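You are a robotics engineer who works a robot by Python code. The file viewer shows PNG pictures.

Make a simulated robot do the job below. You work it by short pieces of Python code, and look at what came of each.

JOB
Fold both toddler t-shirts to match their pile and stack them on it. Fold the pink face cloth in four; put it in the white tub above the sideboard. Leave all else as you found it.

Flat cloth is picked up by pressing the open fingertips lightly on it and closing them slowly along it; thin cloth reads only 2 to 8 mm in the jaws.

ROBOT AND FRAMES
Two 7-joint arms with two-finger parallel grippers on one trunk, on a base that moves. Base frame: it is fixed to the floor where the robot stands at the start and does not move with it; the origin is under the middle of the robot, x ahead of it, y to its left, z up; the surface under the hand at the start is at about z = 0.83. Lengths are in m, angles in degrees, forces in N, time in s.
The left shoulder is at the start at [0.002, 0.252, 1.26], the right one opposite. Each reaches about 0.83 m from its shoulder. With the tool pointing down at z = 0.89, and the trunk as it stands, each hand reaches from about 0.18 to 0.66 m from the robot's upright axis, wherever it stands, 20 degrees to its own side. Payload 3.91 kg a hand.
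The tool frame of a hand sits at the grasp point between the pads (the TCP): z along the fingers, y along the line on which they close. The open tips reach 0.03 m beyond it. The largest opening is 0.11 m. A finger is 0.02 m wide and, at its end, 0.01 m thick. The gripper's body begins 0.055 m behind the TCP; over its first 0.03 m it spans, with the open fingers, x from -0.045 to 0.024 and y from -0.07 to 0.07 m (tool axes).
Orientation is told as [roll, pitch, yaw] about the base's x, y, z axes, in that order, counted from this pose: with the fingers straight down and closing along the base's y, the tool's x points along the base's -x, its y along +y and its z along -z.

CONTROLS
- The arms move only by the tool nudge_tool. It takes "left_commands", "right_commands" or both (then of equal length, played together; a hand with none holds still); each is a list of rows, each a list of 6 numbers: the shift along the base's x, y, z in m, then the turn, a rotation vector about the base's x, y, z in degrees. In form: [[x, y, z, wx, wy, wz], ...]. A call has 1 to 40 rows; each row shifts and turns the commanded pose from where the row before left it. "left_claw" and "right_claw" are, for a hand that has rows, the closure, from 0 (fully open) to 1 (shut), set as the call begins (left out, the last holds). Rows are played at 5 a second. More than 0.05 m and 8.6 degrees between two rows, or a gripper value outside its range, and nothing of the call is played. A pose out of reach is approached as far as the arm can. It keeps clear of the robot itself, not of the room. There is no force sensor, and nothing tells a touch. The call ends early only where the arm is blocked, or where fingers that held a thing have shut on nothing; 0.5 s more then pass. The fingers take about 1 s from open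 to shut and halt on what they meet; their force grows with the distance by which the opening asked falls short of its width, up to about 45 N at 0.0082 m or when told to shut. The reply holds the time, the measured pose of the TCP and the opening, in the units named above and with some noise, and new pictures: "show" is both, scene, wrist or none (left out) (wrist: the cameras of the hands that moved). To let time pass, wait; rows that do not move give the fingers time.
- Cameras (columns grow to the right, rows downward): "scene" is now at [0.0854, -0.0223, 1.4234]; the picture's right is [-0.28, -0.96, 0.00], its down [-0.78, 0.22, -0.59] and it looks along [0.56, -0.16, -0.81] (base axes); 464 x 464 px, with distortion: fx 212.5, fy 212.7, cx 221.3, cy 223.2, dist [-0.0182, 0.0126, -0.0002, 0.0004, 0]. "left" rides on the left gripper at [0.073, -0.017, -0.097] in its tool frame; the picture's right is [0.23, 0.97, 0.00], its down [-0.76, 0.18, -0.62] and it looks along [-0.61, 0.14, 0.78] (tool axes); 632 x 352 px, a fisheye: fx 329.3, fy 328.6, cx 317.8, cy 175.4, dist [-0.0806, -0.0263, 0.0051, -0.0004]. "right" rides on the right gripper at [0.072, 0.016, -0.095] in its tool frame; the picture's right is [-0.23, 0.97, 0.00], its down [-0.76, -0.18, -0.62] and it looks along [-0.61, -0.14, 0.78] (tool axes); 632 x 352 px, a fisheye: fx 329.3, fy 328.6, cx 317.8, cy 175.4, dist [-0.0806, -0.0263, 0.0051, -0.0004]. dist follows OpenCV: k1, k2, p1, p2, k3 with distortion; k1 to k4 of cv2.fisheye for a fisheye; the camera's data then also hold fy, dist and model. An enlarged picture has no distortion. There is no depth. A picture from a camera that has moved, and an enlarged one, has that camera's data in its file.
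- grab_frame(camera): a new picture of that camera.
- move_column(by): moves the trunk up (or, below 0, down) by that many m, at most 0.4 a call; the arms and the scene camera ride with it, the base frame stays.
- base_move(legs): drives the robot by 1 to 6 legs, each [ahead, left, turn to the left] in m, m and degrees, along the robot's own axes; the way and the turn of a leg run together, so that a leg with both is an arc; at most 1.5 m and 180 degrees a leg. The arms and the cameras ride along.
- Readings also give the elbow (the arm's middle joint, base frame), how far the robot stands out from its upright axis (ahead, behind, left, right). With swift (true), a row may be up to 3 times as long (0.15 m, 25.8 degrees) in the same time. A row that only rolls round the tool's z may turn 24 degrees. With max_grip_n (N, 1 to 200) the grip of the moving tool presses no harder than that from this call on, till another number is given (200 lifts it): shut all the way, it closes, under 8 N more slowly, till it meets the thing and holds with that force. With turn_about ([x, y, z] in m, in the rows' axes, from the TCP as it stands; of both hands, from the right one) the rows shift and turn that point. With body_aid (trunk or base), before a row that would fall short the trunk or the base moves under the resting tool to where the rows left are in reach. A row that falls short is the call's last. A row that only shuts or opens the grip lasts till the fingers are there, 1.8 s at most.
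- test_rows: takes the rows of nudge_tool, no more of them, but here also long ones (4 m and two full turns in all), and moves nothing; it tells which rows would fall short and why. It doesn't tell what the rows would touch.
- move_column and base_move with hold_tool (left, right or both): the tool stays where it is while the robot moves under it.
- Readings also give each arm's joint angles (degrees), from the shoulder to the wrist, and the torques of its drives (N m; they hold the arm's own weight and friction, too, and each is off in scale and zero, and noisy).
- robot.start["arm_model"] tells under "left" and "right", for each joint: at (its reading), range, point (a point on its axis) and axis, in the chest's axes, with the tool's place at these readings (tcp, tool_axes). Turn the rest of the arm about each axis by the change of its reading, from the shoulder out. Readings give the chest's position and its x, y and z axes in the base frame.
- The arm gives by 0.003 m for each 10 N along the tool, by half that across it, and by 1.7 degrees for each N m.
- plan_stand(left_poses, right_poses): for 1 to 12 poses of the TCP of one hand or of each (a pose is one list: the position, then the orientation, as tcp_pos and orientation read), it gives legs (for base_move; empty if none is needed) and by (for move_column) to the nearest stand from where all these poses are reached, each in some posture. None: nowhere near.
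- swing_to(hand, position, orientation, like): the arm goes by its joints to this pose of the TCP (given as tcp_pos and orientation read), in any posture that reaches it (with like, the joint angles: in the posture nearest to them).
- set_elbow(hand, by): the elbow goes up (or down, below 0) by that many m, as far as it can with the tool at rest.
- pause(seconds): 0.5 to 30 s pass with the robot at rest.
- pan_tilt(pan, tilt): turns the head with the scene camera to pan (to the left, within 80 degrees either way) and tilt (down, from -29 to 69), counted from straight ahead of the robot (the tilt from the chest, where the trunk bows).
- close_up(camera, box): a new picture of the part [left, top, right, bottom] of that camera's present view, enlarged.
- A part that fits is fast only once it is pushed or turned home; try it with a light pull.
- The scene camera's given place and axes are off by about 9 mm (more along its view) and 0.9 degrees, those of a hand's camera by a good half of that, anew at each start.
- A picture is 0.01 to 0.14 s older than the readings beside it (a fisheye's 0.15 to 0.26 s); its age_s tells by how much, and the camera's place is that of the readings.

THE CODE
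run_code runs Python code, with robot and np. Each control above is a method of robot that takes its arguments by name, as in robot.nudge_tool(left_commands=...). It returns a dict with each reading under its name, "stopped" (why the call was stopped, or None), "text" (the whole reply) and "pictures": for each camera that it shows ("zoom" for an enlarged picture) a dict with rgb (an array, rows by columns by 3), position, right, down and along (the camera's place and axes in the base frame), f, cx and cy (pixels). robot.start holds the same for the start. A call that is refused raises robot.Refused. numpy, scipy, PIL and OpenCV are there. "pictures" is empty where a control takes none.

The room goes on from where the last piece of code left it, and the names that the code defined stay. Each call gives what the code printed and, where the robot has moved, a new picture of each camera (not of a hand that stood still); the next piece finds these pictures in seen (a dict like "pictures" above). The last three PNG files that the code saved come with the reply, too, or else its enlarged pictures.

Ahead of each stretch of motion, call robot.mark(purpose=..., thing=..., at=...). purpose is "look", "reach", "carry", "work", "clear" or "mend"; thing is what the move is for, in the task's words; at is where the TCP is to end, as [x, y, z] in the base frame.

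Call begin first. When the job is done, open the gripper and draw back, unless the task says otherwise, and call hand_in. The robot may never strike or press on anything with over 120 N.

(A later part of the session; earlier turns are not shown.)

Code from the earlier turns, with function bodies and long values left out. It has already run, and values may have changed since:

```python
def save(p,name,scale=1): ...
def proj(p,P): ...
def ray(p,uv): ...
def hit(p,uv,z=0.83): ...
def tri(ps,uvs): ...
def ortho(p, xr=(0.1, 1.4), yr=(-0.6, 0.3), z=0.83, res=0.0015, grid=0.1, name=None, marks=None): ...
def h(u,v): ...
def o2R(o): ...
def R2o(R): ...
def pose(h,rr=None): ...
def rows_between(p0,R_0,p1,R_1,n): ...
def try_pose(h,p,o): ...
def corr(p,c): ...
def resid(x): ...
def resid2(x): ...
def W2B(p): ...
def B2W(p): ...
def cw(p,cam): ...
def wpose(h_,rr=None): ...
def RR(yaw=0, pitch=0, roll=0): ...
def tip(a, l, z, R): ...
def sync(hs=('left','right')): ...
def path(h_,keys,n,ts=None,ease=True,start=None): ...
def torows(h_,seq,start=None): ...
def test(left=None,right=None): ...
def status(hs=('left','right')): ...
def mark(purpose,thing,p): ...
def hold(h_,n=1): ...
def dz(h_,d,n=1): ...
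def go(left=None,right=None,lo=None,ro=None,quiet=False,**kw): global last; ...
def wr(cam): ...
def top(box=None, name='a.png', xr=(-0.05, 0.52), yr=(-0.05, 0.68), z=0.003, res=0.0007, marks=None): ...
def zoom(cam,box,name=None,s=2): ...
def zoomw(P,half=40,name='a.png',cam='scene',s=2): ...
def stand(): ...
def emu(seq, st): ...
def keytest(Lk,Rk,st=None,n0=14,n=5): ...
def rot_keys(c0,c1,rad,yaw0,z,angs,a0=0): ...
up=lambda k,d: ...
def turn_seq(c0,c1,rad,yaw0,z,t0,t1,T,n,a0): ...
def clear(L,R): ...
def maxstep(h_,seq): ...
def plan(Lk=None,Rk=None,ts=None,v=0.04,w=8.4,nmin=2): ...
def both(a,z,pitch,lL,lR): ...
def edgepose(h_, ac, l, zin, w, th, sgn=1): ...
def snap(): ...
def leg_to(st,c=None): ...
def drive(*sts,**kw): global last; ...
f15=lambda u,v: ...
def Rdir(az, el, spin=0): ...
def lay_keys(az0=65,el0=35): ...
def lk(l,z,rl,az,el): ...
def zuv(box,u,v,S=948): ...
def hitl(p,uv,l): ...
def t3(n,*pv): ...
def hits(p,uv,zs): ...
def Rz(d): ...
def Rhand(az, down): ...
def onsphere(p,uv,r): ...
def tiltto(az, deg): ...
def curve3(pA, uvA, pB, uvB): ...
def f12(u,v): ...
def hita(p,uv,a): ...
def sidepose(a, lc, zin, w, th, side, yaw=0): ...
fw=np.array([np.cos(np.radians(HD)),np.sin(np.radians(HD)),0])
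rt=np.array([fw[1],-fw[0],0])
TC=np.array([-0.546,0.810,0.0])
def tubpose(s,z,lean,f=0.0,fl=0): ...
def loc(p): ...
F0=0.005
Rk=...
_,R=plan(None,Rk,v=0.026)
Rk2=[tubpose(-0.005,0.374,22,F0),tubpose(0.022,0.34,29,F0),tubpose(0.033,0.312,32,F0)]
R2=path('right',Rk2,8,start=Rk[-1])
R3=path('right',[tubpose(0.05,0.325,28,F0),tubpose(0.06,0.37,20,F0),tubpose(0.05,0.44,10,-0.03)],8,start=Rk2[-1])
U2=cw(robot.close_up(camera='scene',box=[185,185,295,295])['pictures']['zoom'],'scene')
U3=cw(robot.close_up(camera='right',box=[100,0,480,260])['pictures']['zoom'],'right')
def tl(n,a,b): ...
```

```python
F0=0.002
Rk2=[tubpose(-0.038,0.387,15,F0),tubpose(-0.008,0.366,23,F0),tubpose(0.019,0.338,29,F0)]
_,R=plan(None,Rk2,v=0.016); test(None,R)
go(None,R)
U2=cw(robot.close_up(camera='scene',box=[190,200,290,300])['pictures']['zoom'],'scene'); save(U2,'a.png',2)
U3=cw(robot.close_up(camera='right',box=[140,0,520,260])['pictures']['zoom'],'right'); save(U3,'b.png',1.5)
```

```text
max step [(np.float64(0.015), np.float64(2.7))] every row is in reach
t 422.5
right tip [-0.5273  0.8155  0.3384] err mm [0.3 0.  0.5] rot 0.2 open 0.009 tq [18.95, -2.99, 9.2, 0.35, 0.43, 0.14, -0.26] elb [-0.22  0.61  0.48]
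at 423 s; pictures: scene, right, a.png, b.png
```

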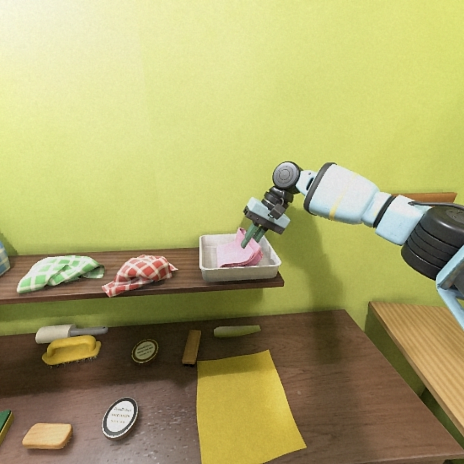

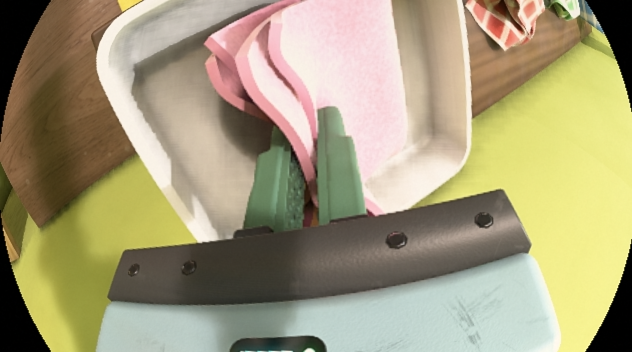

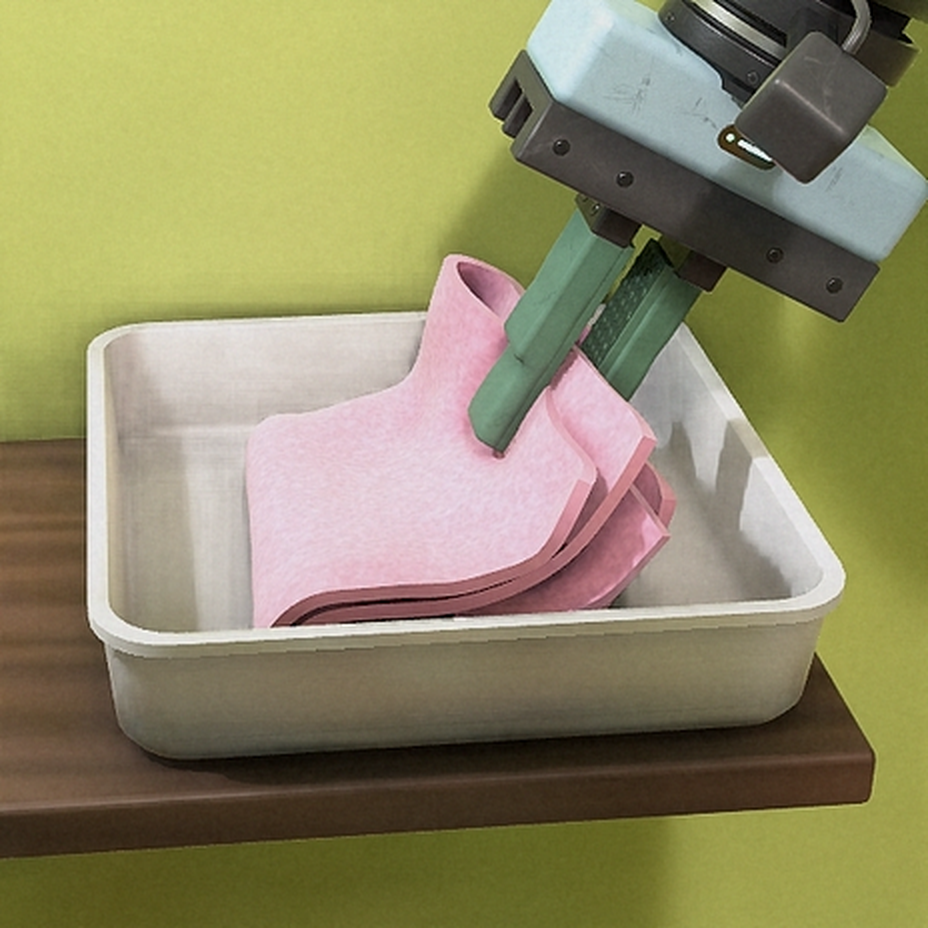

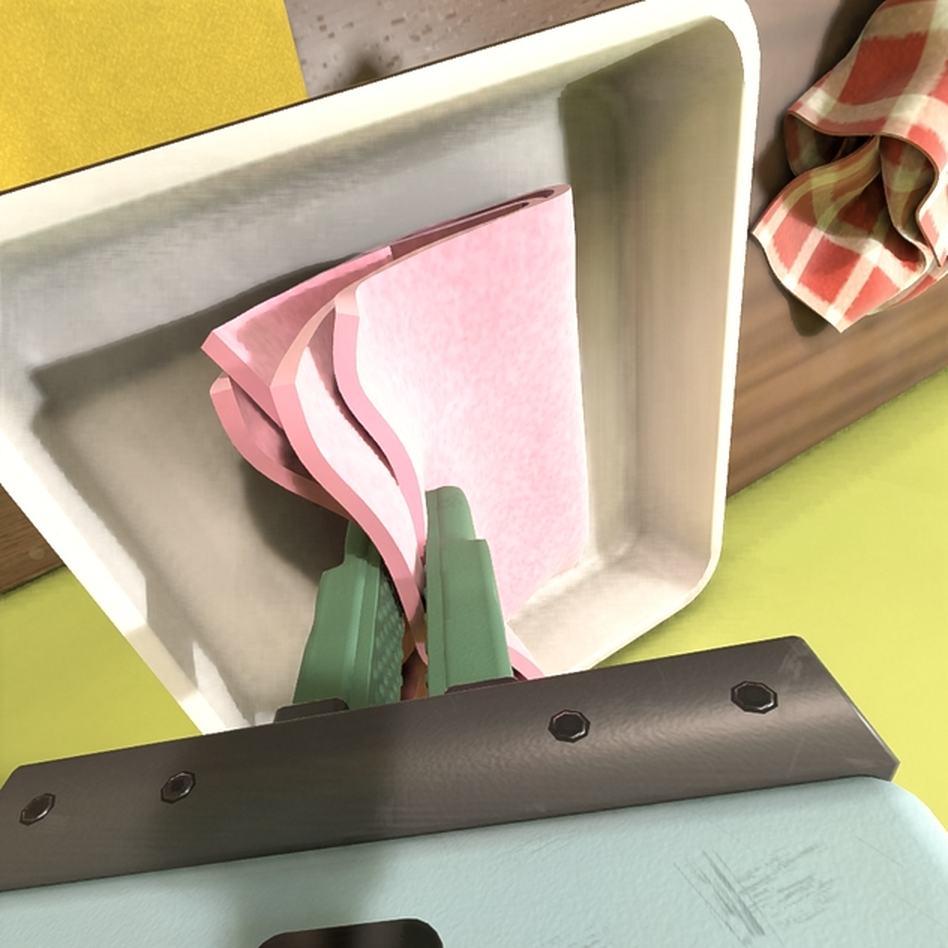

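```python
_,R=plan(None,[tubpose(0.031,0.318,33,F0)],v=0.012); go(None,R)
mark('clear','pink face cloth',tubpose(0.06,0.45,14,-0.04))
go(None,hold('right',2),ro=0.022,quiet=True)
Rk=[tubpose(0.046,0.334,33,F0),tubpose(0.064,0.36,32,F0),tubpose(0.075,0.40,24,-0.005),tubpose(0.06,0.45,14,-0.04)]
_,R=plan(None,Rk,v=0.016); print(len(R)); test(None,R)
go(None,R)
U2=cw(robot.close_up(camera='scene',box=[190,205,290,305])['pictures']['zoom'],'scene'); save(U2,'a.png',2)
U3=cw(robot.close_up(camera='right',box=[200,0,560,260])['pictures']['zoom'],'right'); save(U3,'b.png',1.5)
```

```text
t 423.6
right tip [-0.5153  0.8176  0.318 ] err mm [0.6 0.  0. ] rot 0.0 open 0.009 tq [18.54, -2.6, 8.59, 0.36, 0.59, 0.03, -0.22] elb [-0.2   0.61  0.46]
13
max step [(np.float64(0.015), np.float64(2.5))] every row is in reach
t 427.5
right tip [-0.4795  0.7812  0.4497] err mm [ 0.2 -0.4 -0.3] rot 0.1 open 0.0219 tq [18.0, -4.71, 7.96, -0.94, 0.22, -0.17, -0.18] elb [-0.22  0.6   0.54]
at 429 s; pictures: scene, right, a.png, b.png
```

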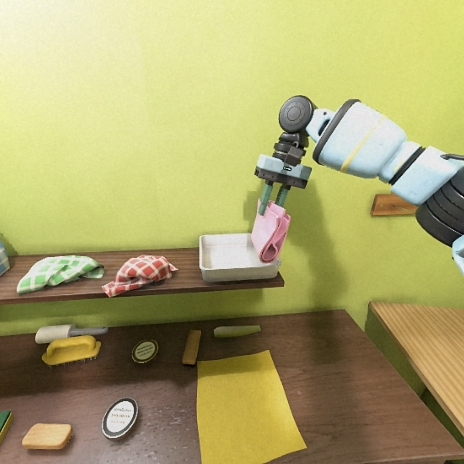

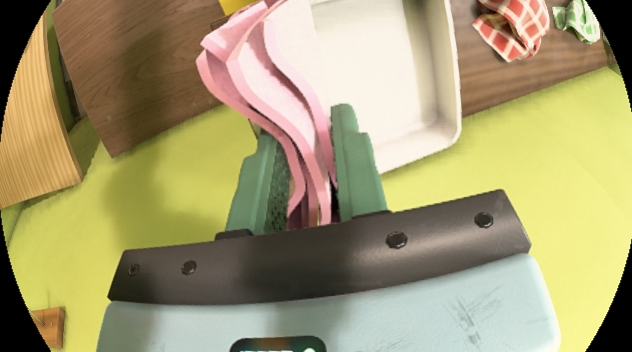

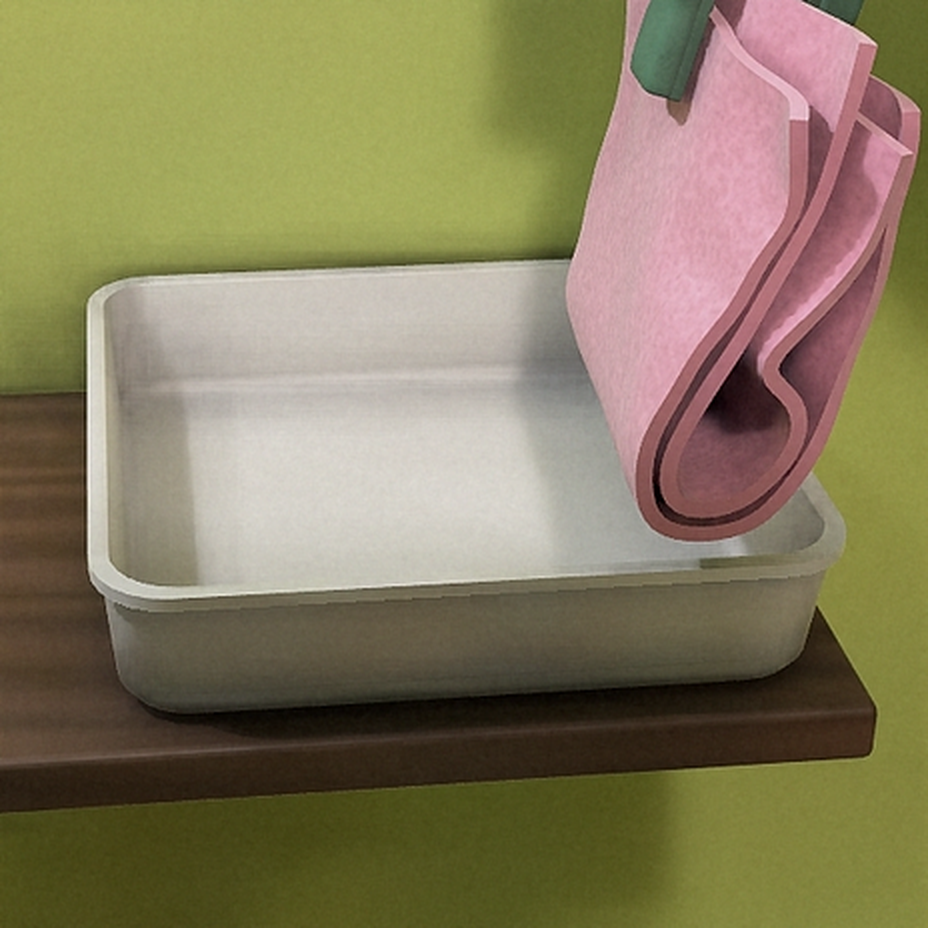

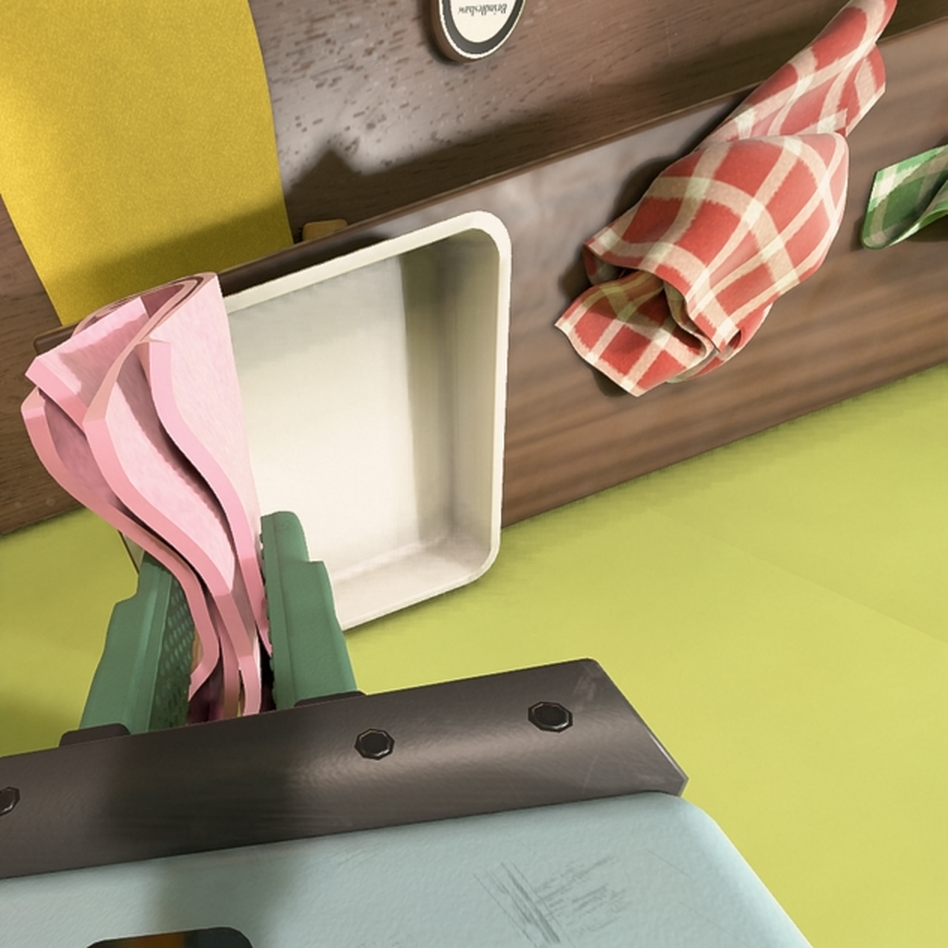

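```python
mark('mend','pink face cloth',tubpose(0.018,0.318,33,F0))
go(None,hold('right',2),ro=0.0)
U2=cw(robot.close_up(camera='scene',box=[220,180,320,280])['pictures']['zoom'],'scene'); save(U2,'a.png',2)
U3=cw(robot.close_up(camera='right',box=[140,0,460,260])['pictures']['zoom'],'right'); save(U3,'b.png',1.5)
```

```text
t 429.6
right tip [-0.4793  0.7817  0.4501] err mm [0.4 0.1 0.1] rot 0.2 open 0.009 tq [18.15, -5.05, 7.6, -0.59, 0.12, -0.24, -0.2] elb [-0.22  0.6   0.54]
at 430 s; pictures: scene, right, a.png, b.png
```

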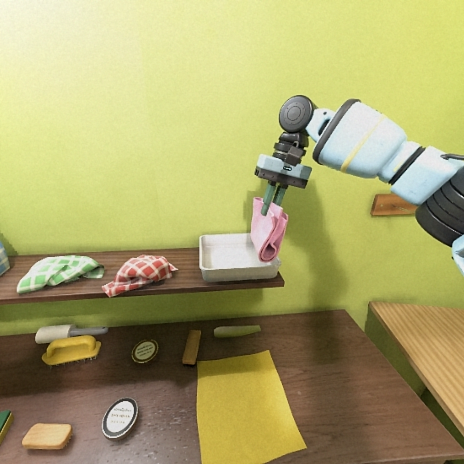

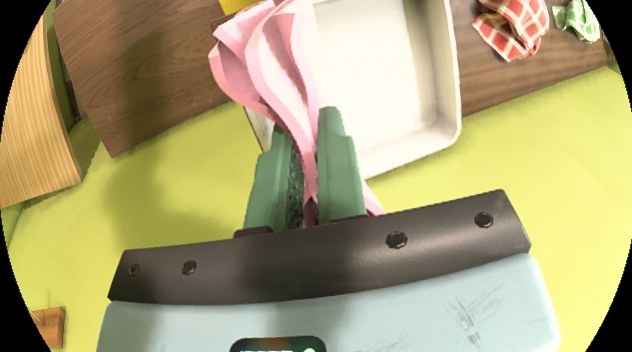

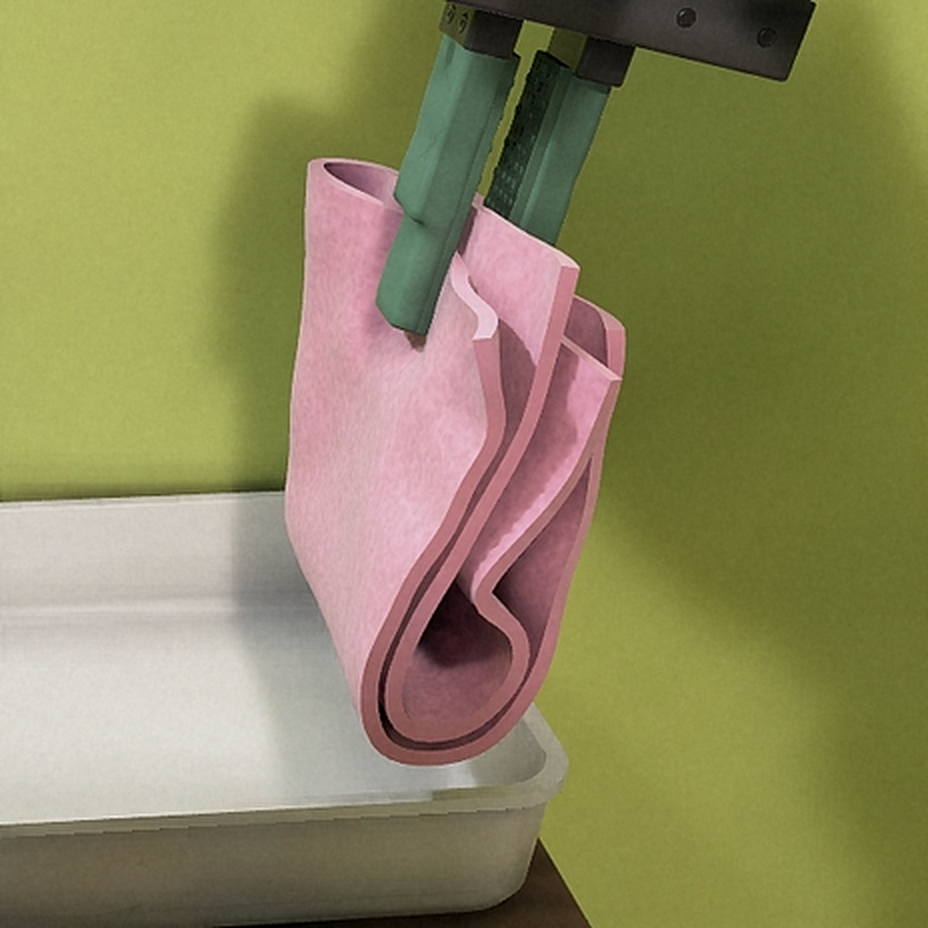

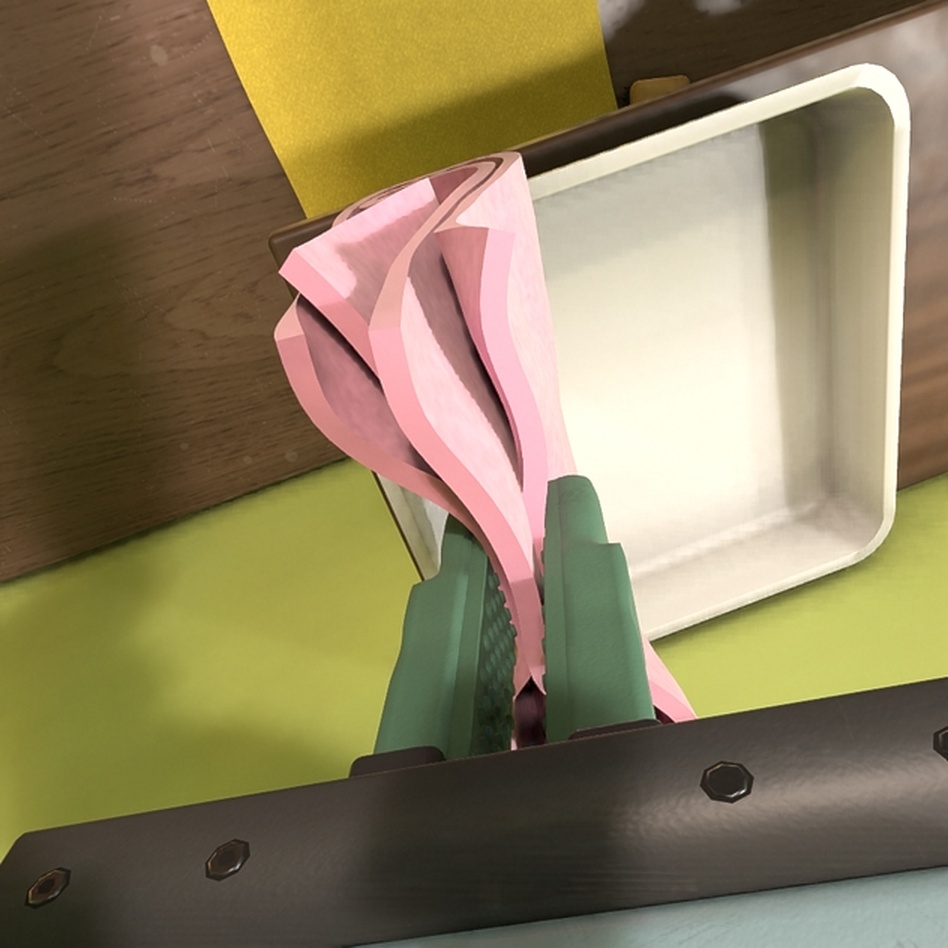

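```python
Rk=[tubpose(0.005,0.452,11,-0.012),tubpose(-0.042,0.432,9,F0),tubpose(-0.05,0.388,15,F0),tubpose(-0.02,0.366,23,F0),tubpose(0.007,0.338,29,F0),tubpose(0.019,0.317,33,F0)]
_,R=plan(None,Rk,v=0.02); print(len(R)); test(None,R)
go(None,R)
U2=cw(robot.close_up(camera='scene',box=[190,200,290,300])['pictures']['zoom'],'scene'); save(U2,'a.png',2)
U3=cw(robot.close_up(camera='right',box=[140,0,520,260])['pictures']['zoom'],'right'); save(U3,'b.png',1.5)
```

```text
22
max step [(np.float64(0.019), np.float64(2.6))] every row is in reach
t 434.9
right tip [-0.5263  0.8154  0.3165] err mm [ 1.4 -0.1 -0.5] rot 0.1 open 0.0087 tq [19.23, -2.14, 9.27, 0.88, 0.59, 0.1, -0.1] elb [-0.2   0.61  0.45]
at 435 s; pictures: scene, right, a.png, b.png
```

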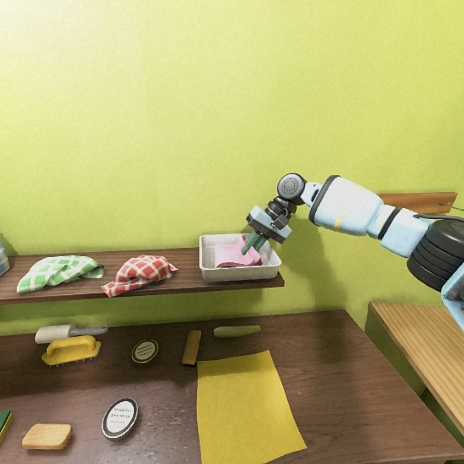

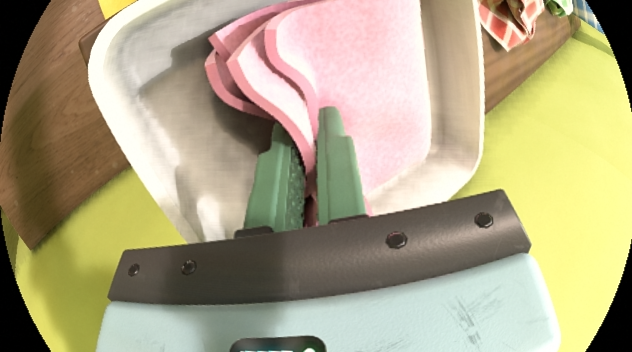

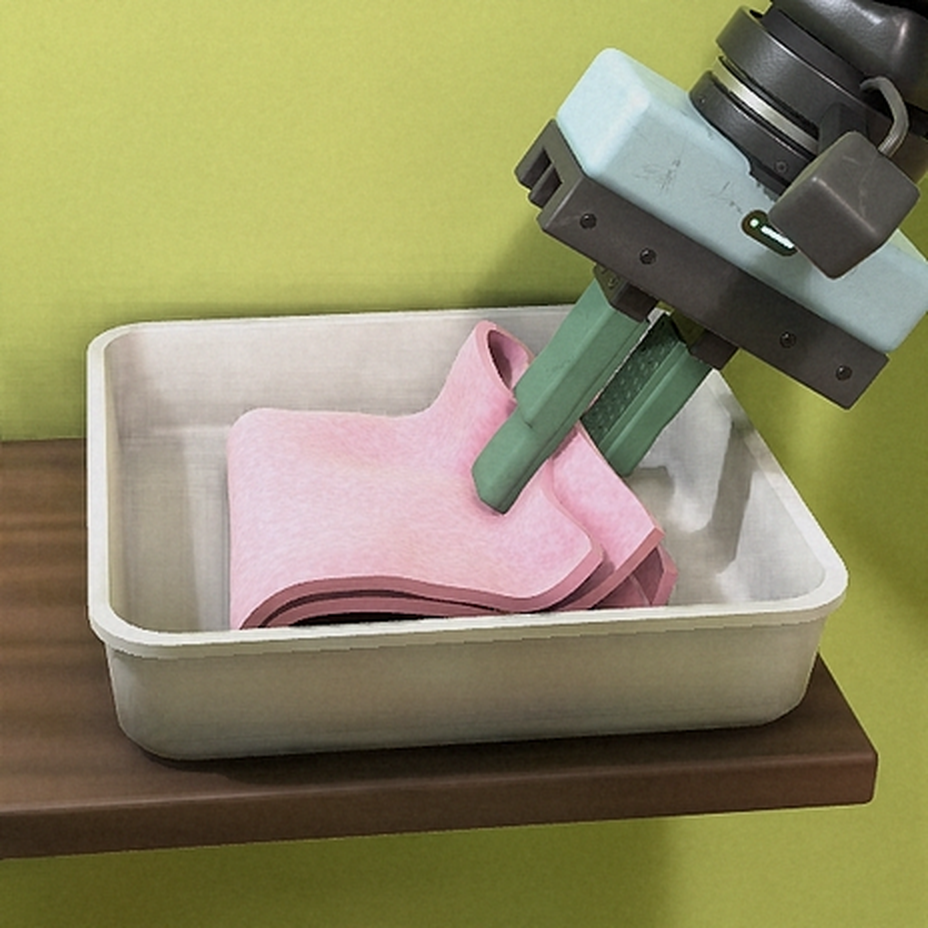

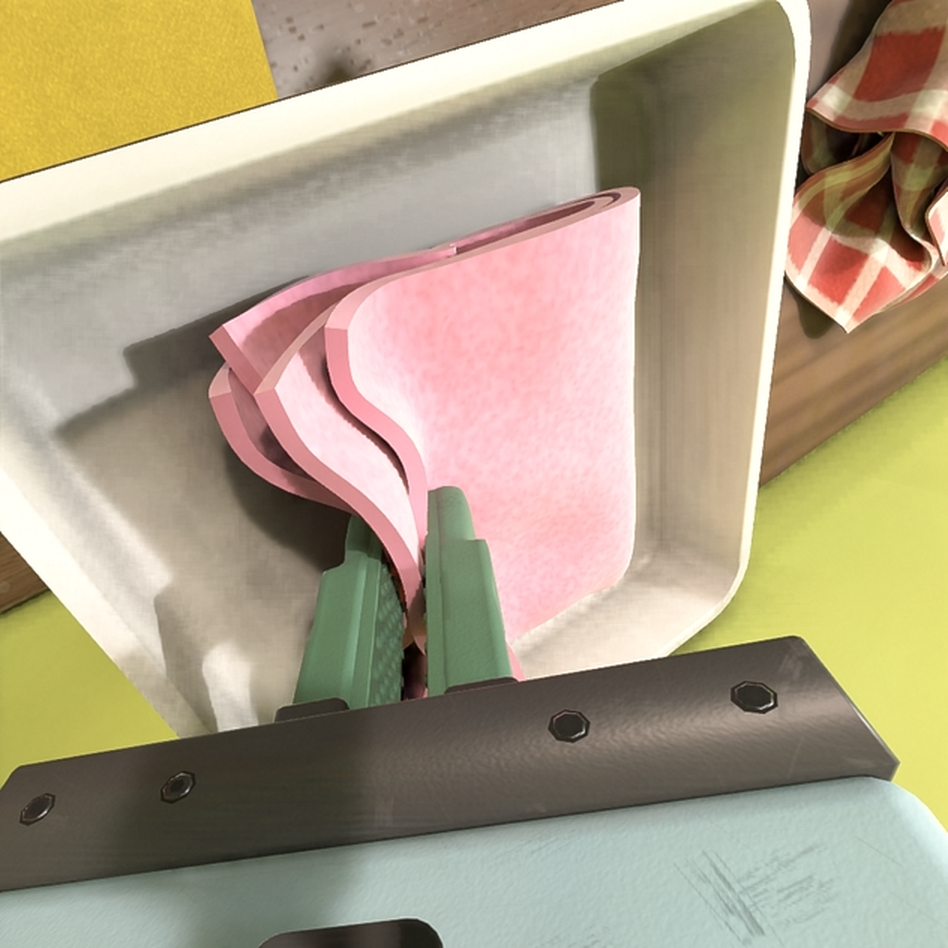

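```python
def lowf(Ps,Pz,th,w):
    return tubpose(Ps-w/2*np.cos(np.radians(th)),Pz+w/2*np.sin(np.radians(th)),th,F0)
mark('clear','pink face cloth',tubpose(0.04,0.43,8,-0.02))
_,R=plan(None,[lowf(0.029,0.313,32,0.03)],nmin=2); go(None,R,ro=0.03,quiet=True)
_,R=plan(None,[lowf(0.044,0.313,26,0.05),lowf(0.063,0.317,14,0.05)],v=0.008,w=4); print(len(R)); test(None,R)
go(None,R,ro=0.05)
U2=cw(robot.close_up(camera='scene',box=[190,200,290,300])['pictures']['zoom'],'scene'); save(U2,'a.png',2)
U3=cw(robot.close_up(camera='right',box=[140,0,520,260])['pictures']['zoom'],'right'); save(U3,'b.png',1.5)
```

```text
6
max step [(np.float64(0.003), np.float64(3.6))] every row is in reach
t 437.5
right tip [-0.5081  0.8189  0.3231] err mm [ 0.3 -0.1  0. ] rot 0.3 open 0.0498 tq [20.3, -3.54, 8.25, -0.75, 0.11, -0.33, -0.23] elb [-0.24  0.62  0.49]
at 438 s; pictures: scene, right, a.png, b.png
```

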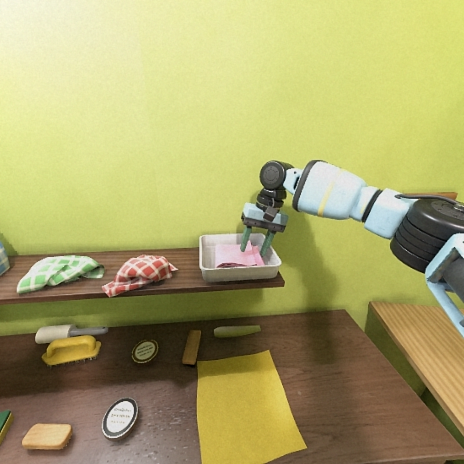

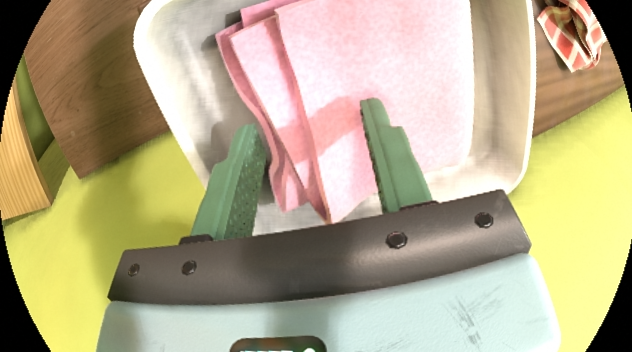

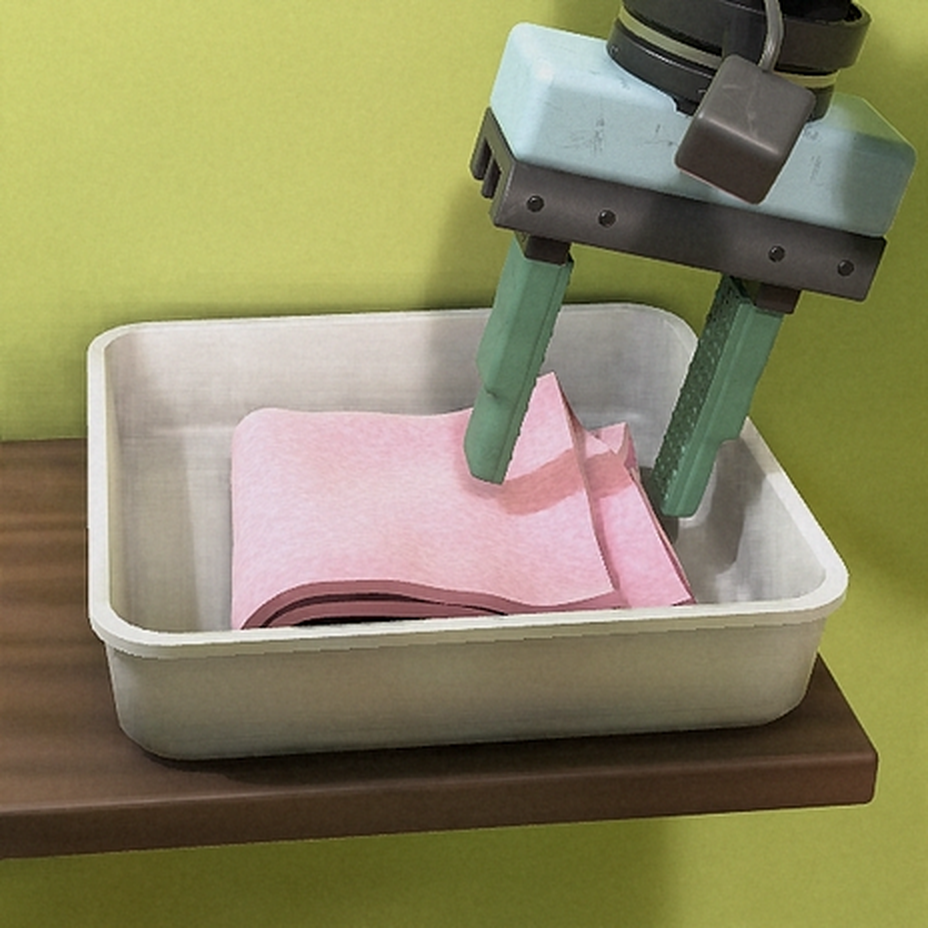

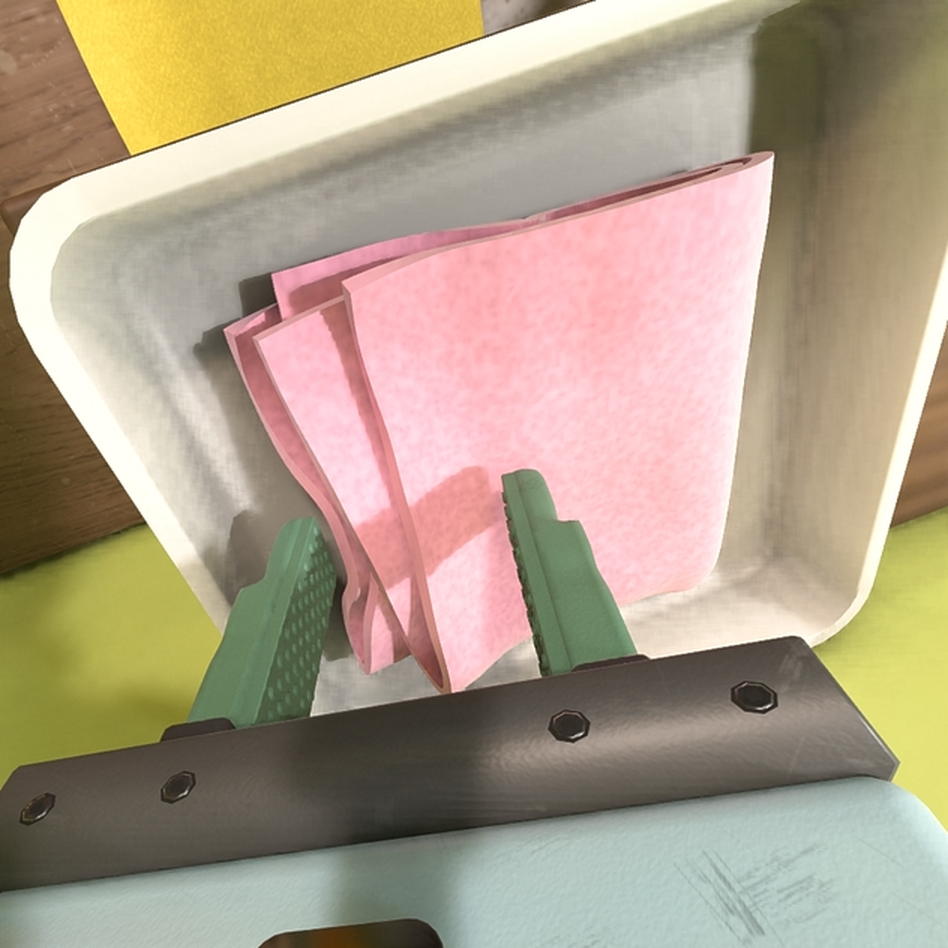

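```python
Rk=[tubpose(0.043,0.36,12,F0),tubpose(0.04,0.41,8,-0.01)]
_,R=plan(None,Rk,v=0.022); test(None,R)
go(None,R)
U2=cw(robot.close_up(camera='scene',box=[192,210,286,304])['pictures']['zoom'],'scene'); save(U2,'a.png',2)
U3=cw(robot.close_up(camera='right',box=[200,0,480,240])['pictures']['zoom'],'right'); save(U3,'b.png',1.5)
```

```text
max step [(np.float64(0.022), np.float64(1.6))] every row is in reach
t 439.2
right tip [-0.5043  0.807   0.4099] err mm [ 0.5 -0.3 -0.1] rot 0.3 open 0.0498 tq [19.87, -3.41, 7.4, -0.05, 0.13, -0.21, -0.18] elb [-0.26  0.61  0.53]
at 439 s; pictures: scene, right, a.png, b.png
```

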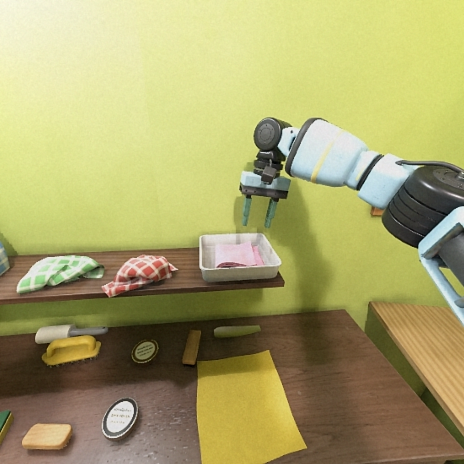

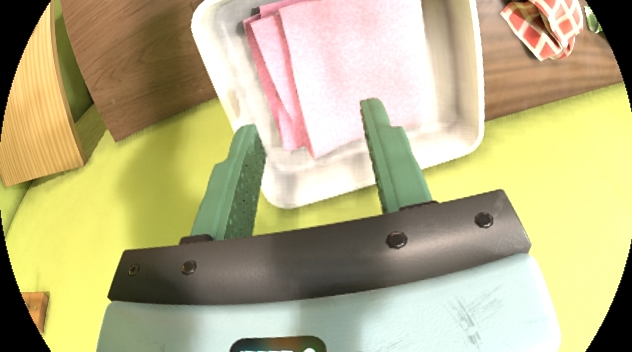

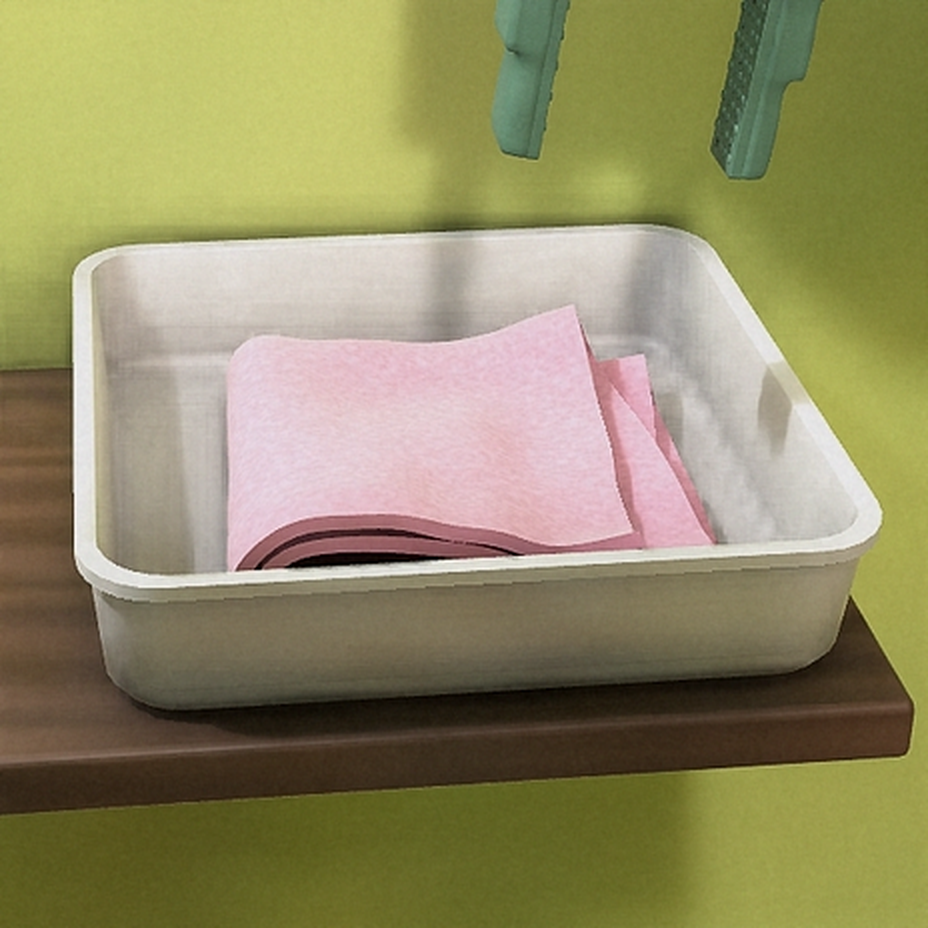

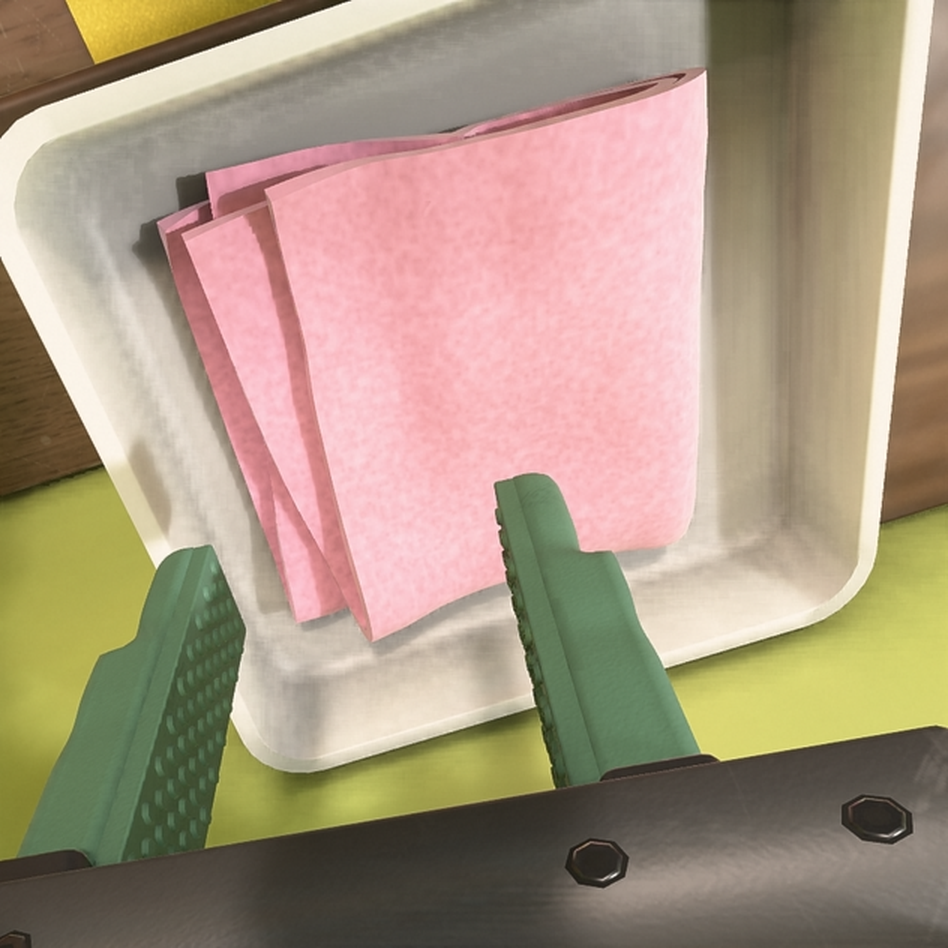

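```python
tl('top near corner',(636,535),(267,190))
tl('top far corner',(574,305),(371,640))
tl('bottom far corner',(644,354),(298,622))
tl('fold far',(240,345),(688,535))
tl('hump',(345,516),(620,105))
tl('rim front right',(876,530),(10,140))
tl('rim back left',(82,262),(862,600))
for n,uv,z in [('L1',(158,222),0.302),('L2',(206,172),0.304),('L3',(183,236),0.306),('L4',(267,190),0.312),('fold near',(705,70),0.31)]:
    print(n,loc(hit(U3,f15(*uv),z)))
```

```text
top near corner [ 0.0403 -0.0613  0.325 ] [0.0001, 0.0001]
top far corner [0.0478 0.0635 0.327 ] [0.0006, 0.0006]
bottom far corner [0.07   0.06   0.3107] [0.001, 0.001]
fold far [-0.0573  0.0636  0.3171] [0.0011, 0.0011]
hump [-0.0368 -0.0592  0.3337] [0.0019, 0.0019]
rim front right [ 0.0903 -0.085   0.3396] [0.0038, 0.0038]
rim back left [-0.1068  0.0946  0.3329] [0.0016, 0.0016]
L1 [ 0.0689 -0.0586  0.302 ]
L2 [ 0.0535 -0.066   0.304 ]
L3 [ 0.0637 -0.0546  0.306 ]
L4 [ 0.0403 -0.0597  0.312 ]
fold near [-0.0679 -0.0571  0.31  ]
at 439 s; pictures: none, as the robot has not moved
```

```python
FS=-0.03
Rk=[tubpose(-0.02,0.385,4,FS+0.005),tubpose(-0.04,0.352,2,FS),tubpose(-0.039,0.334,2,FS),tubpose(-0.033,0.321,2,FS),tubpose(-0.028,0.314,2,FS)]
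_,R=plan(None,Rk,v=0.014); print(len(R)); test(None,R)
mark('work','pink face cloth',Rk[-1])
go(None,R,ro=0.004)
U2=cw(robot.close_up(camera='scene',box=[192,210,286,304])['pictures']['zoom'],'scene'); save(U2,'a.png',2)
U3=cw(robot.close_up(camera='right',box=[80,0,480,260])['pictures']['zoom'],'right'); save(U3,'b.png',1.5)
```

```text
14
max step [(np.float64(0.014), np.float64(0.7))] every row is in reach
t 442.4
right tip [-0.5678  0.7754  0.314 ] err mm [0.4 0.  0. ] rot 0.2 open 0.0039 tq [20.29, -2.03, 8.01, -0.65, -0.01, -0.43, -0.28] elb [-0.3   0.62  0.5 ]
at 442 s; pictures: scene, right, a.png, b.png
```

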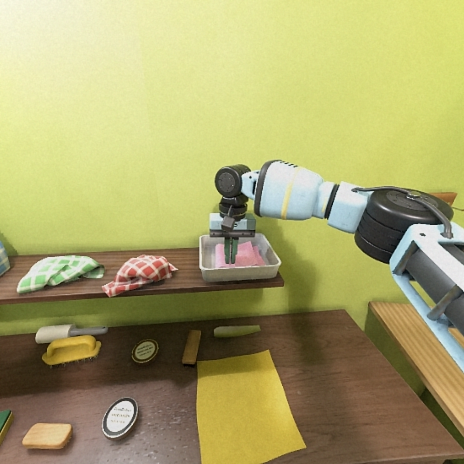

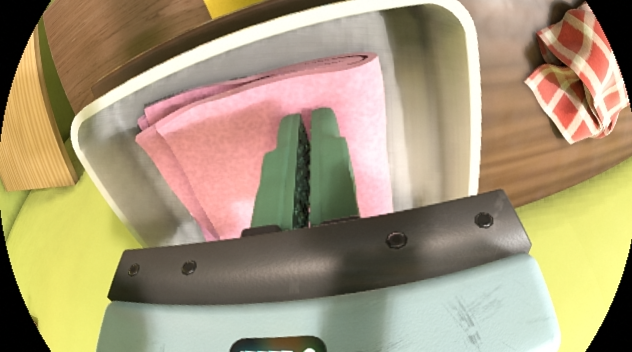

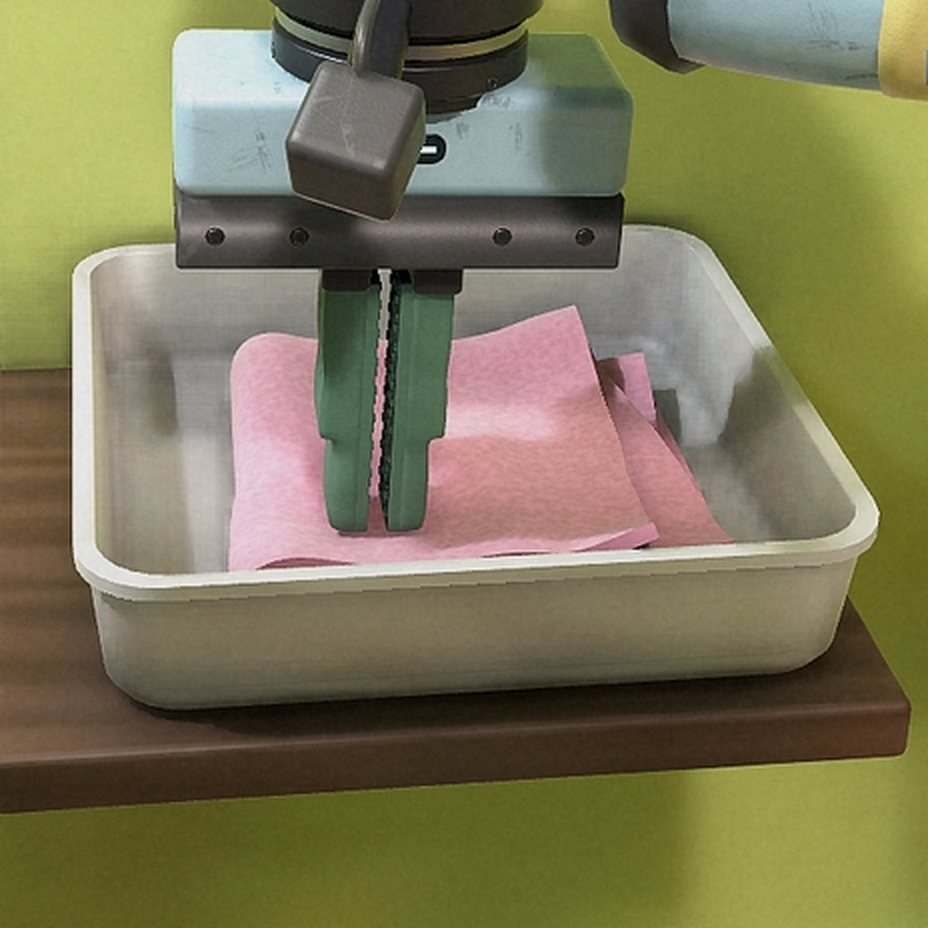

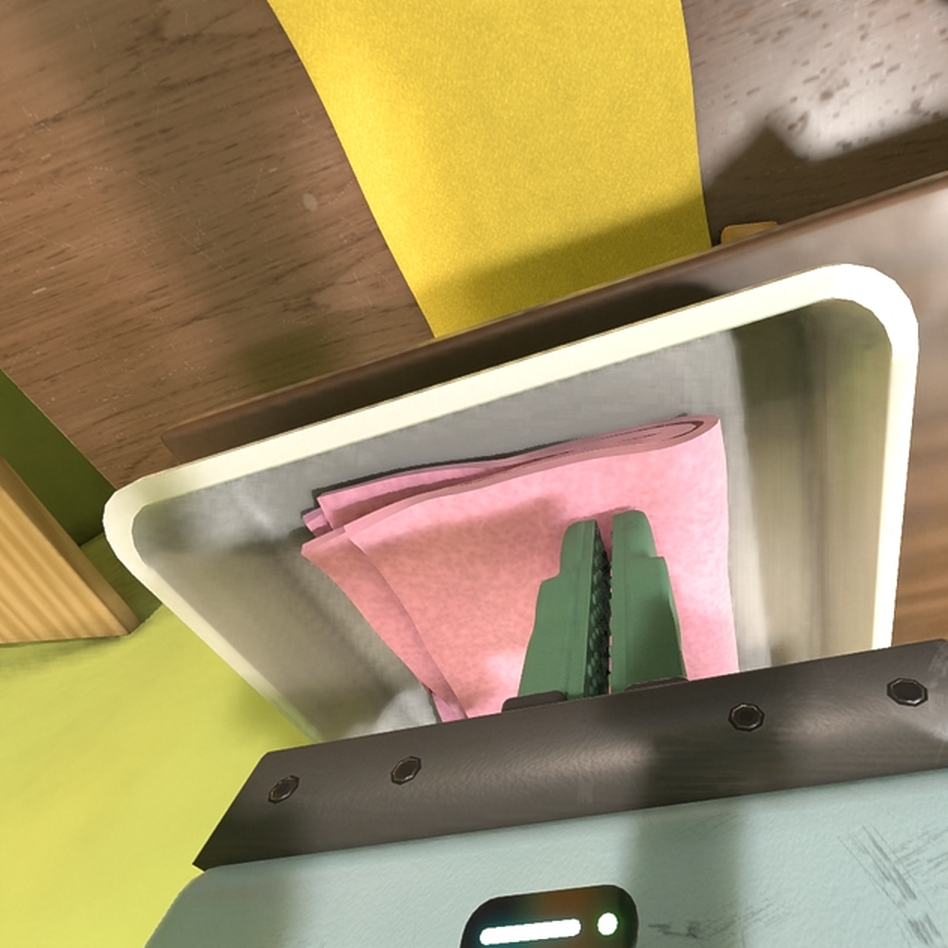

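```python
_,R=plan(None,[tubpose(-0.0225,0.311,2,FS)],v=0.004); go(None,R)
mark('clear','pink face cloth',tubpose(0.05,0.45,4,-0.22))
_,R=plan(None,[tubpose(-0.02,0.345,2,FS),tubpose(0.01,0.41,4,-0.02)],v=0.022); test(None,R)
go(None,R)
U2=cw(robot.close_up(camera='scene',box=[192,210,286,304])['pictures']['zoom'],'scene'); save(U2,'a.png',2)
U3=cw(robot.close_up(camera='right',box=[170,0,450,240])['pictures']['zoom'],'right'); save(U3,'b.png',1.5)
```

```text
t 443.7
right tip [-0.5619  0.7762  0.311 ] err mm [ 0.9 -0.1  0. ] rot 0.3 open 0.0039 tq [20.32, -1.84, 7.8, -0.59, -0.02, -0.45, -0.12] elb [-0.29  0.62  0.5 ]
max step [(np.float64(0.021), np.float64(0.6))] every row is in reach
t 445.3
right tip [-0.5312  0.7916  0.4098] err mm [ 1.3 -0.5 -0.2] rot 0.1 open 0.0039 tq [20.35, -3.5, 7.31, -0.87, 0.02, -0.4, -0.21] elb [-0.29  0.61  0.54]
at 445 s; pictures: scene, right, a.png, b.png
```

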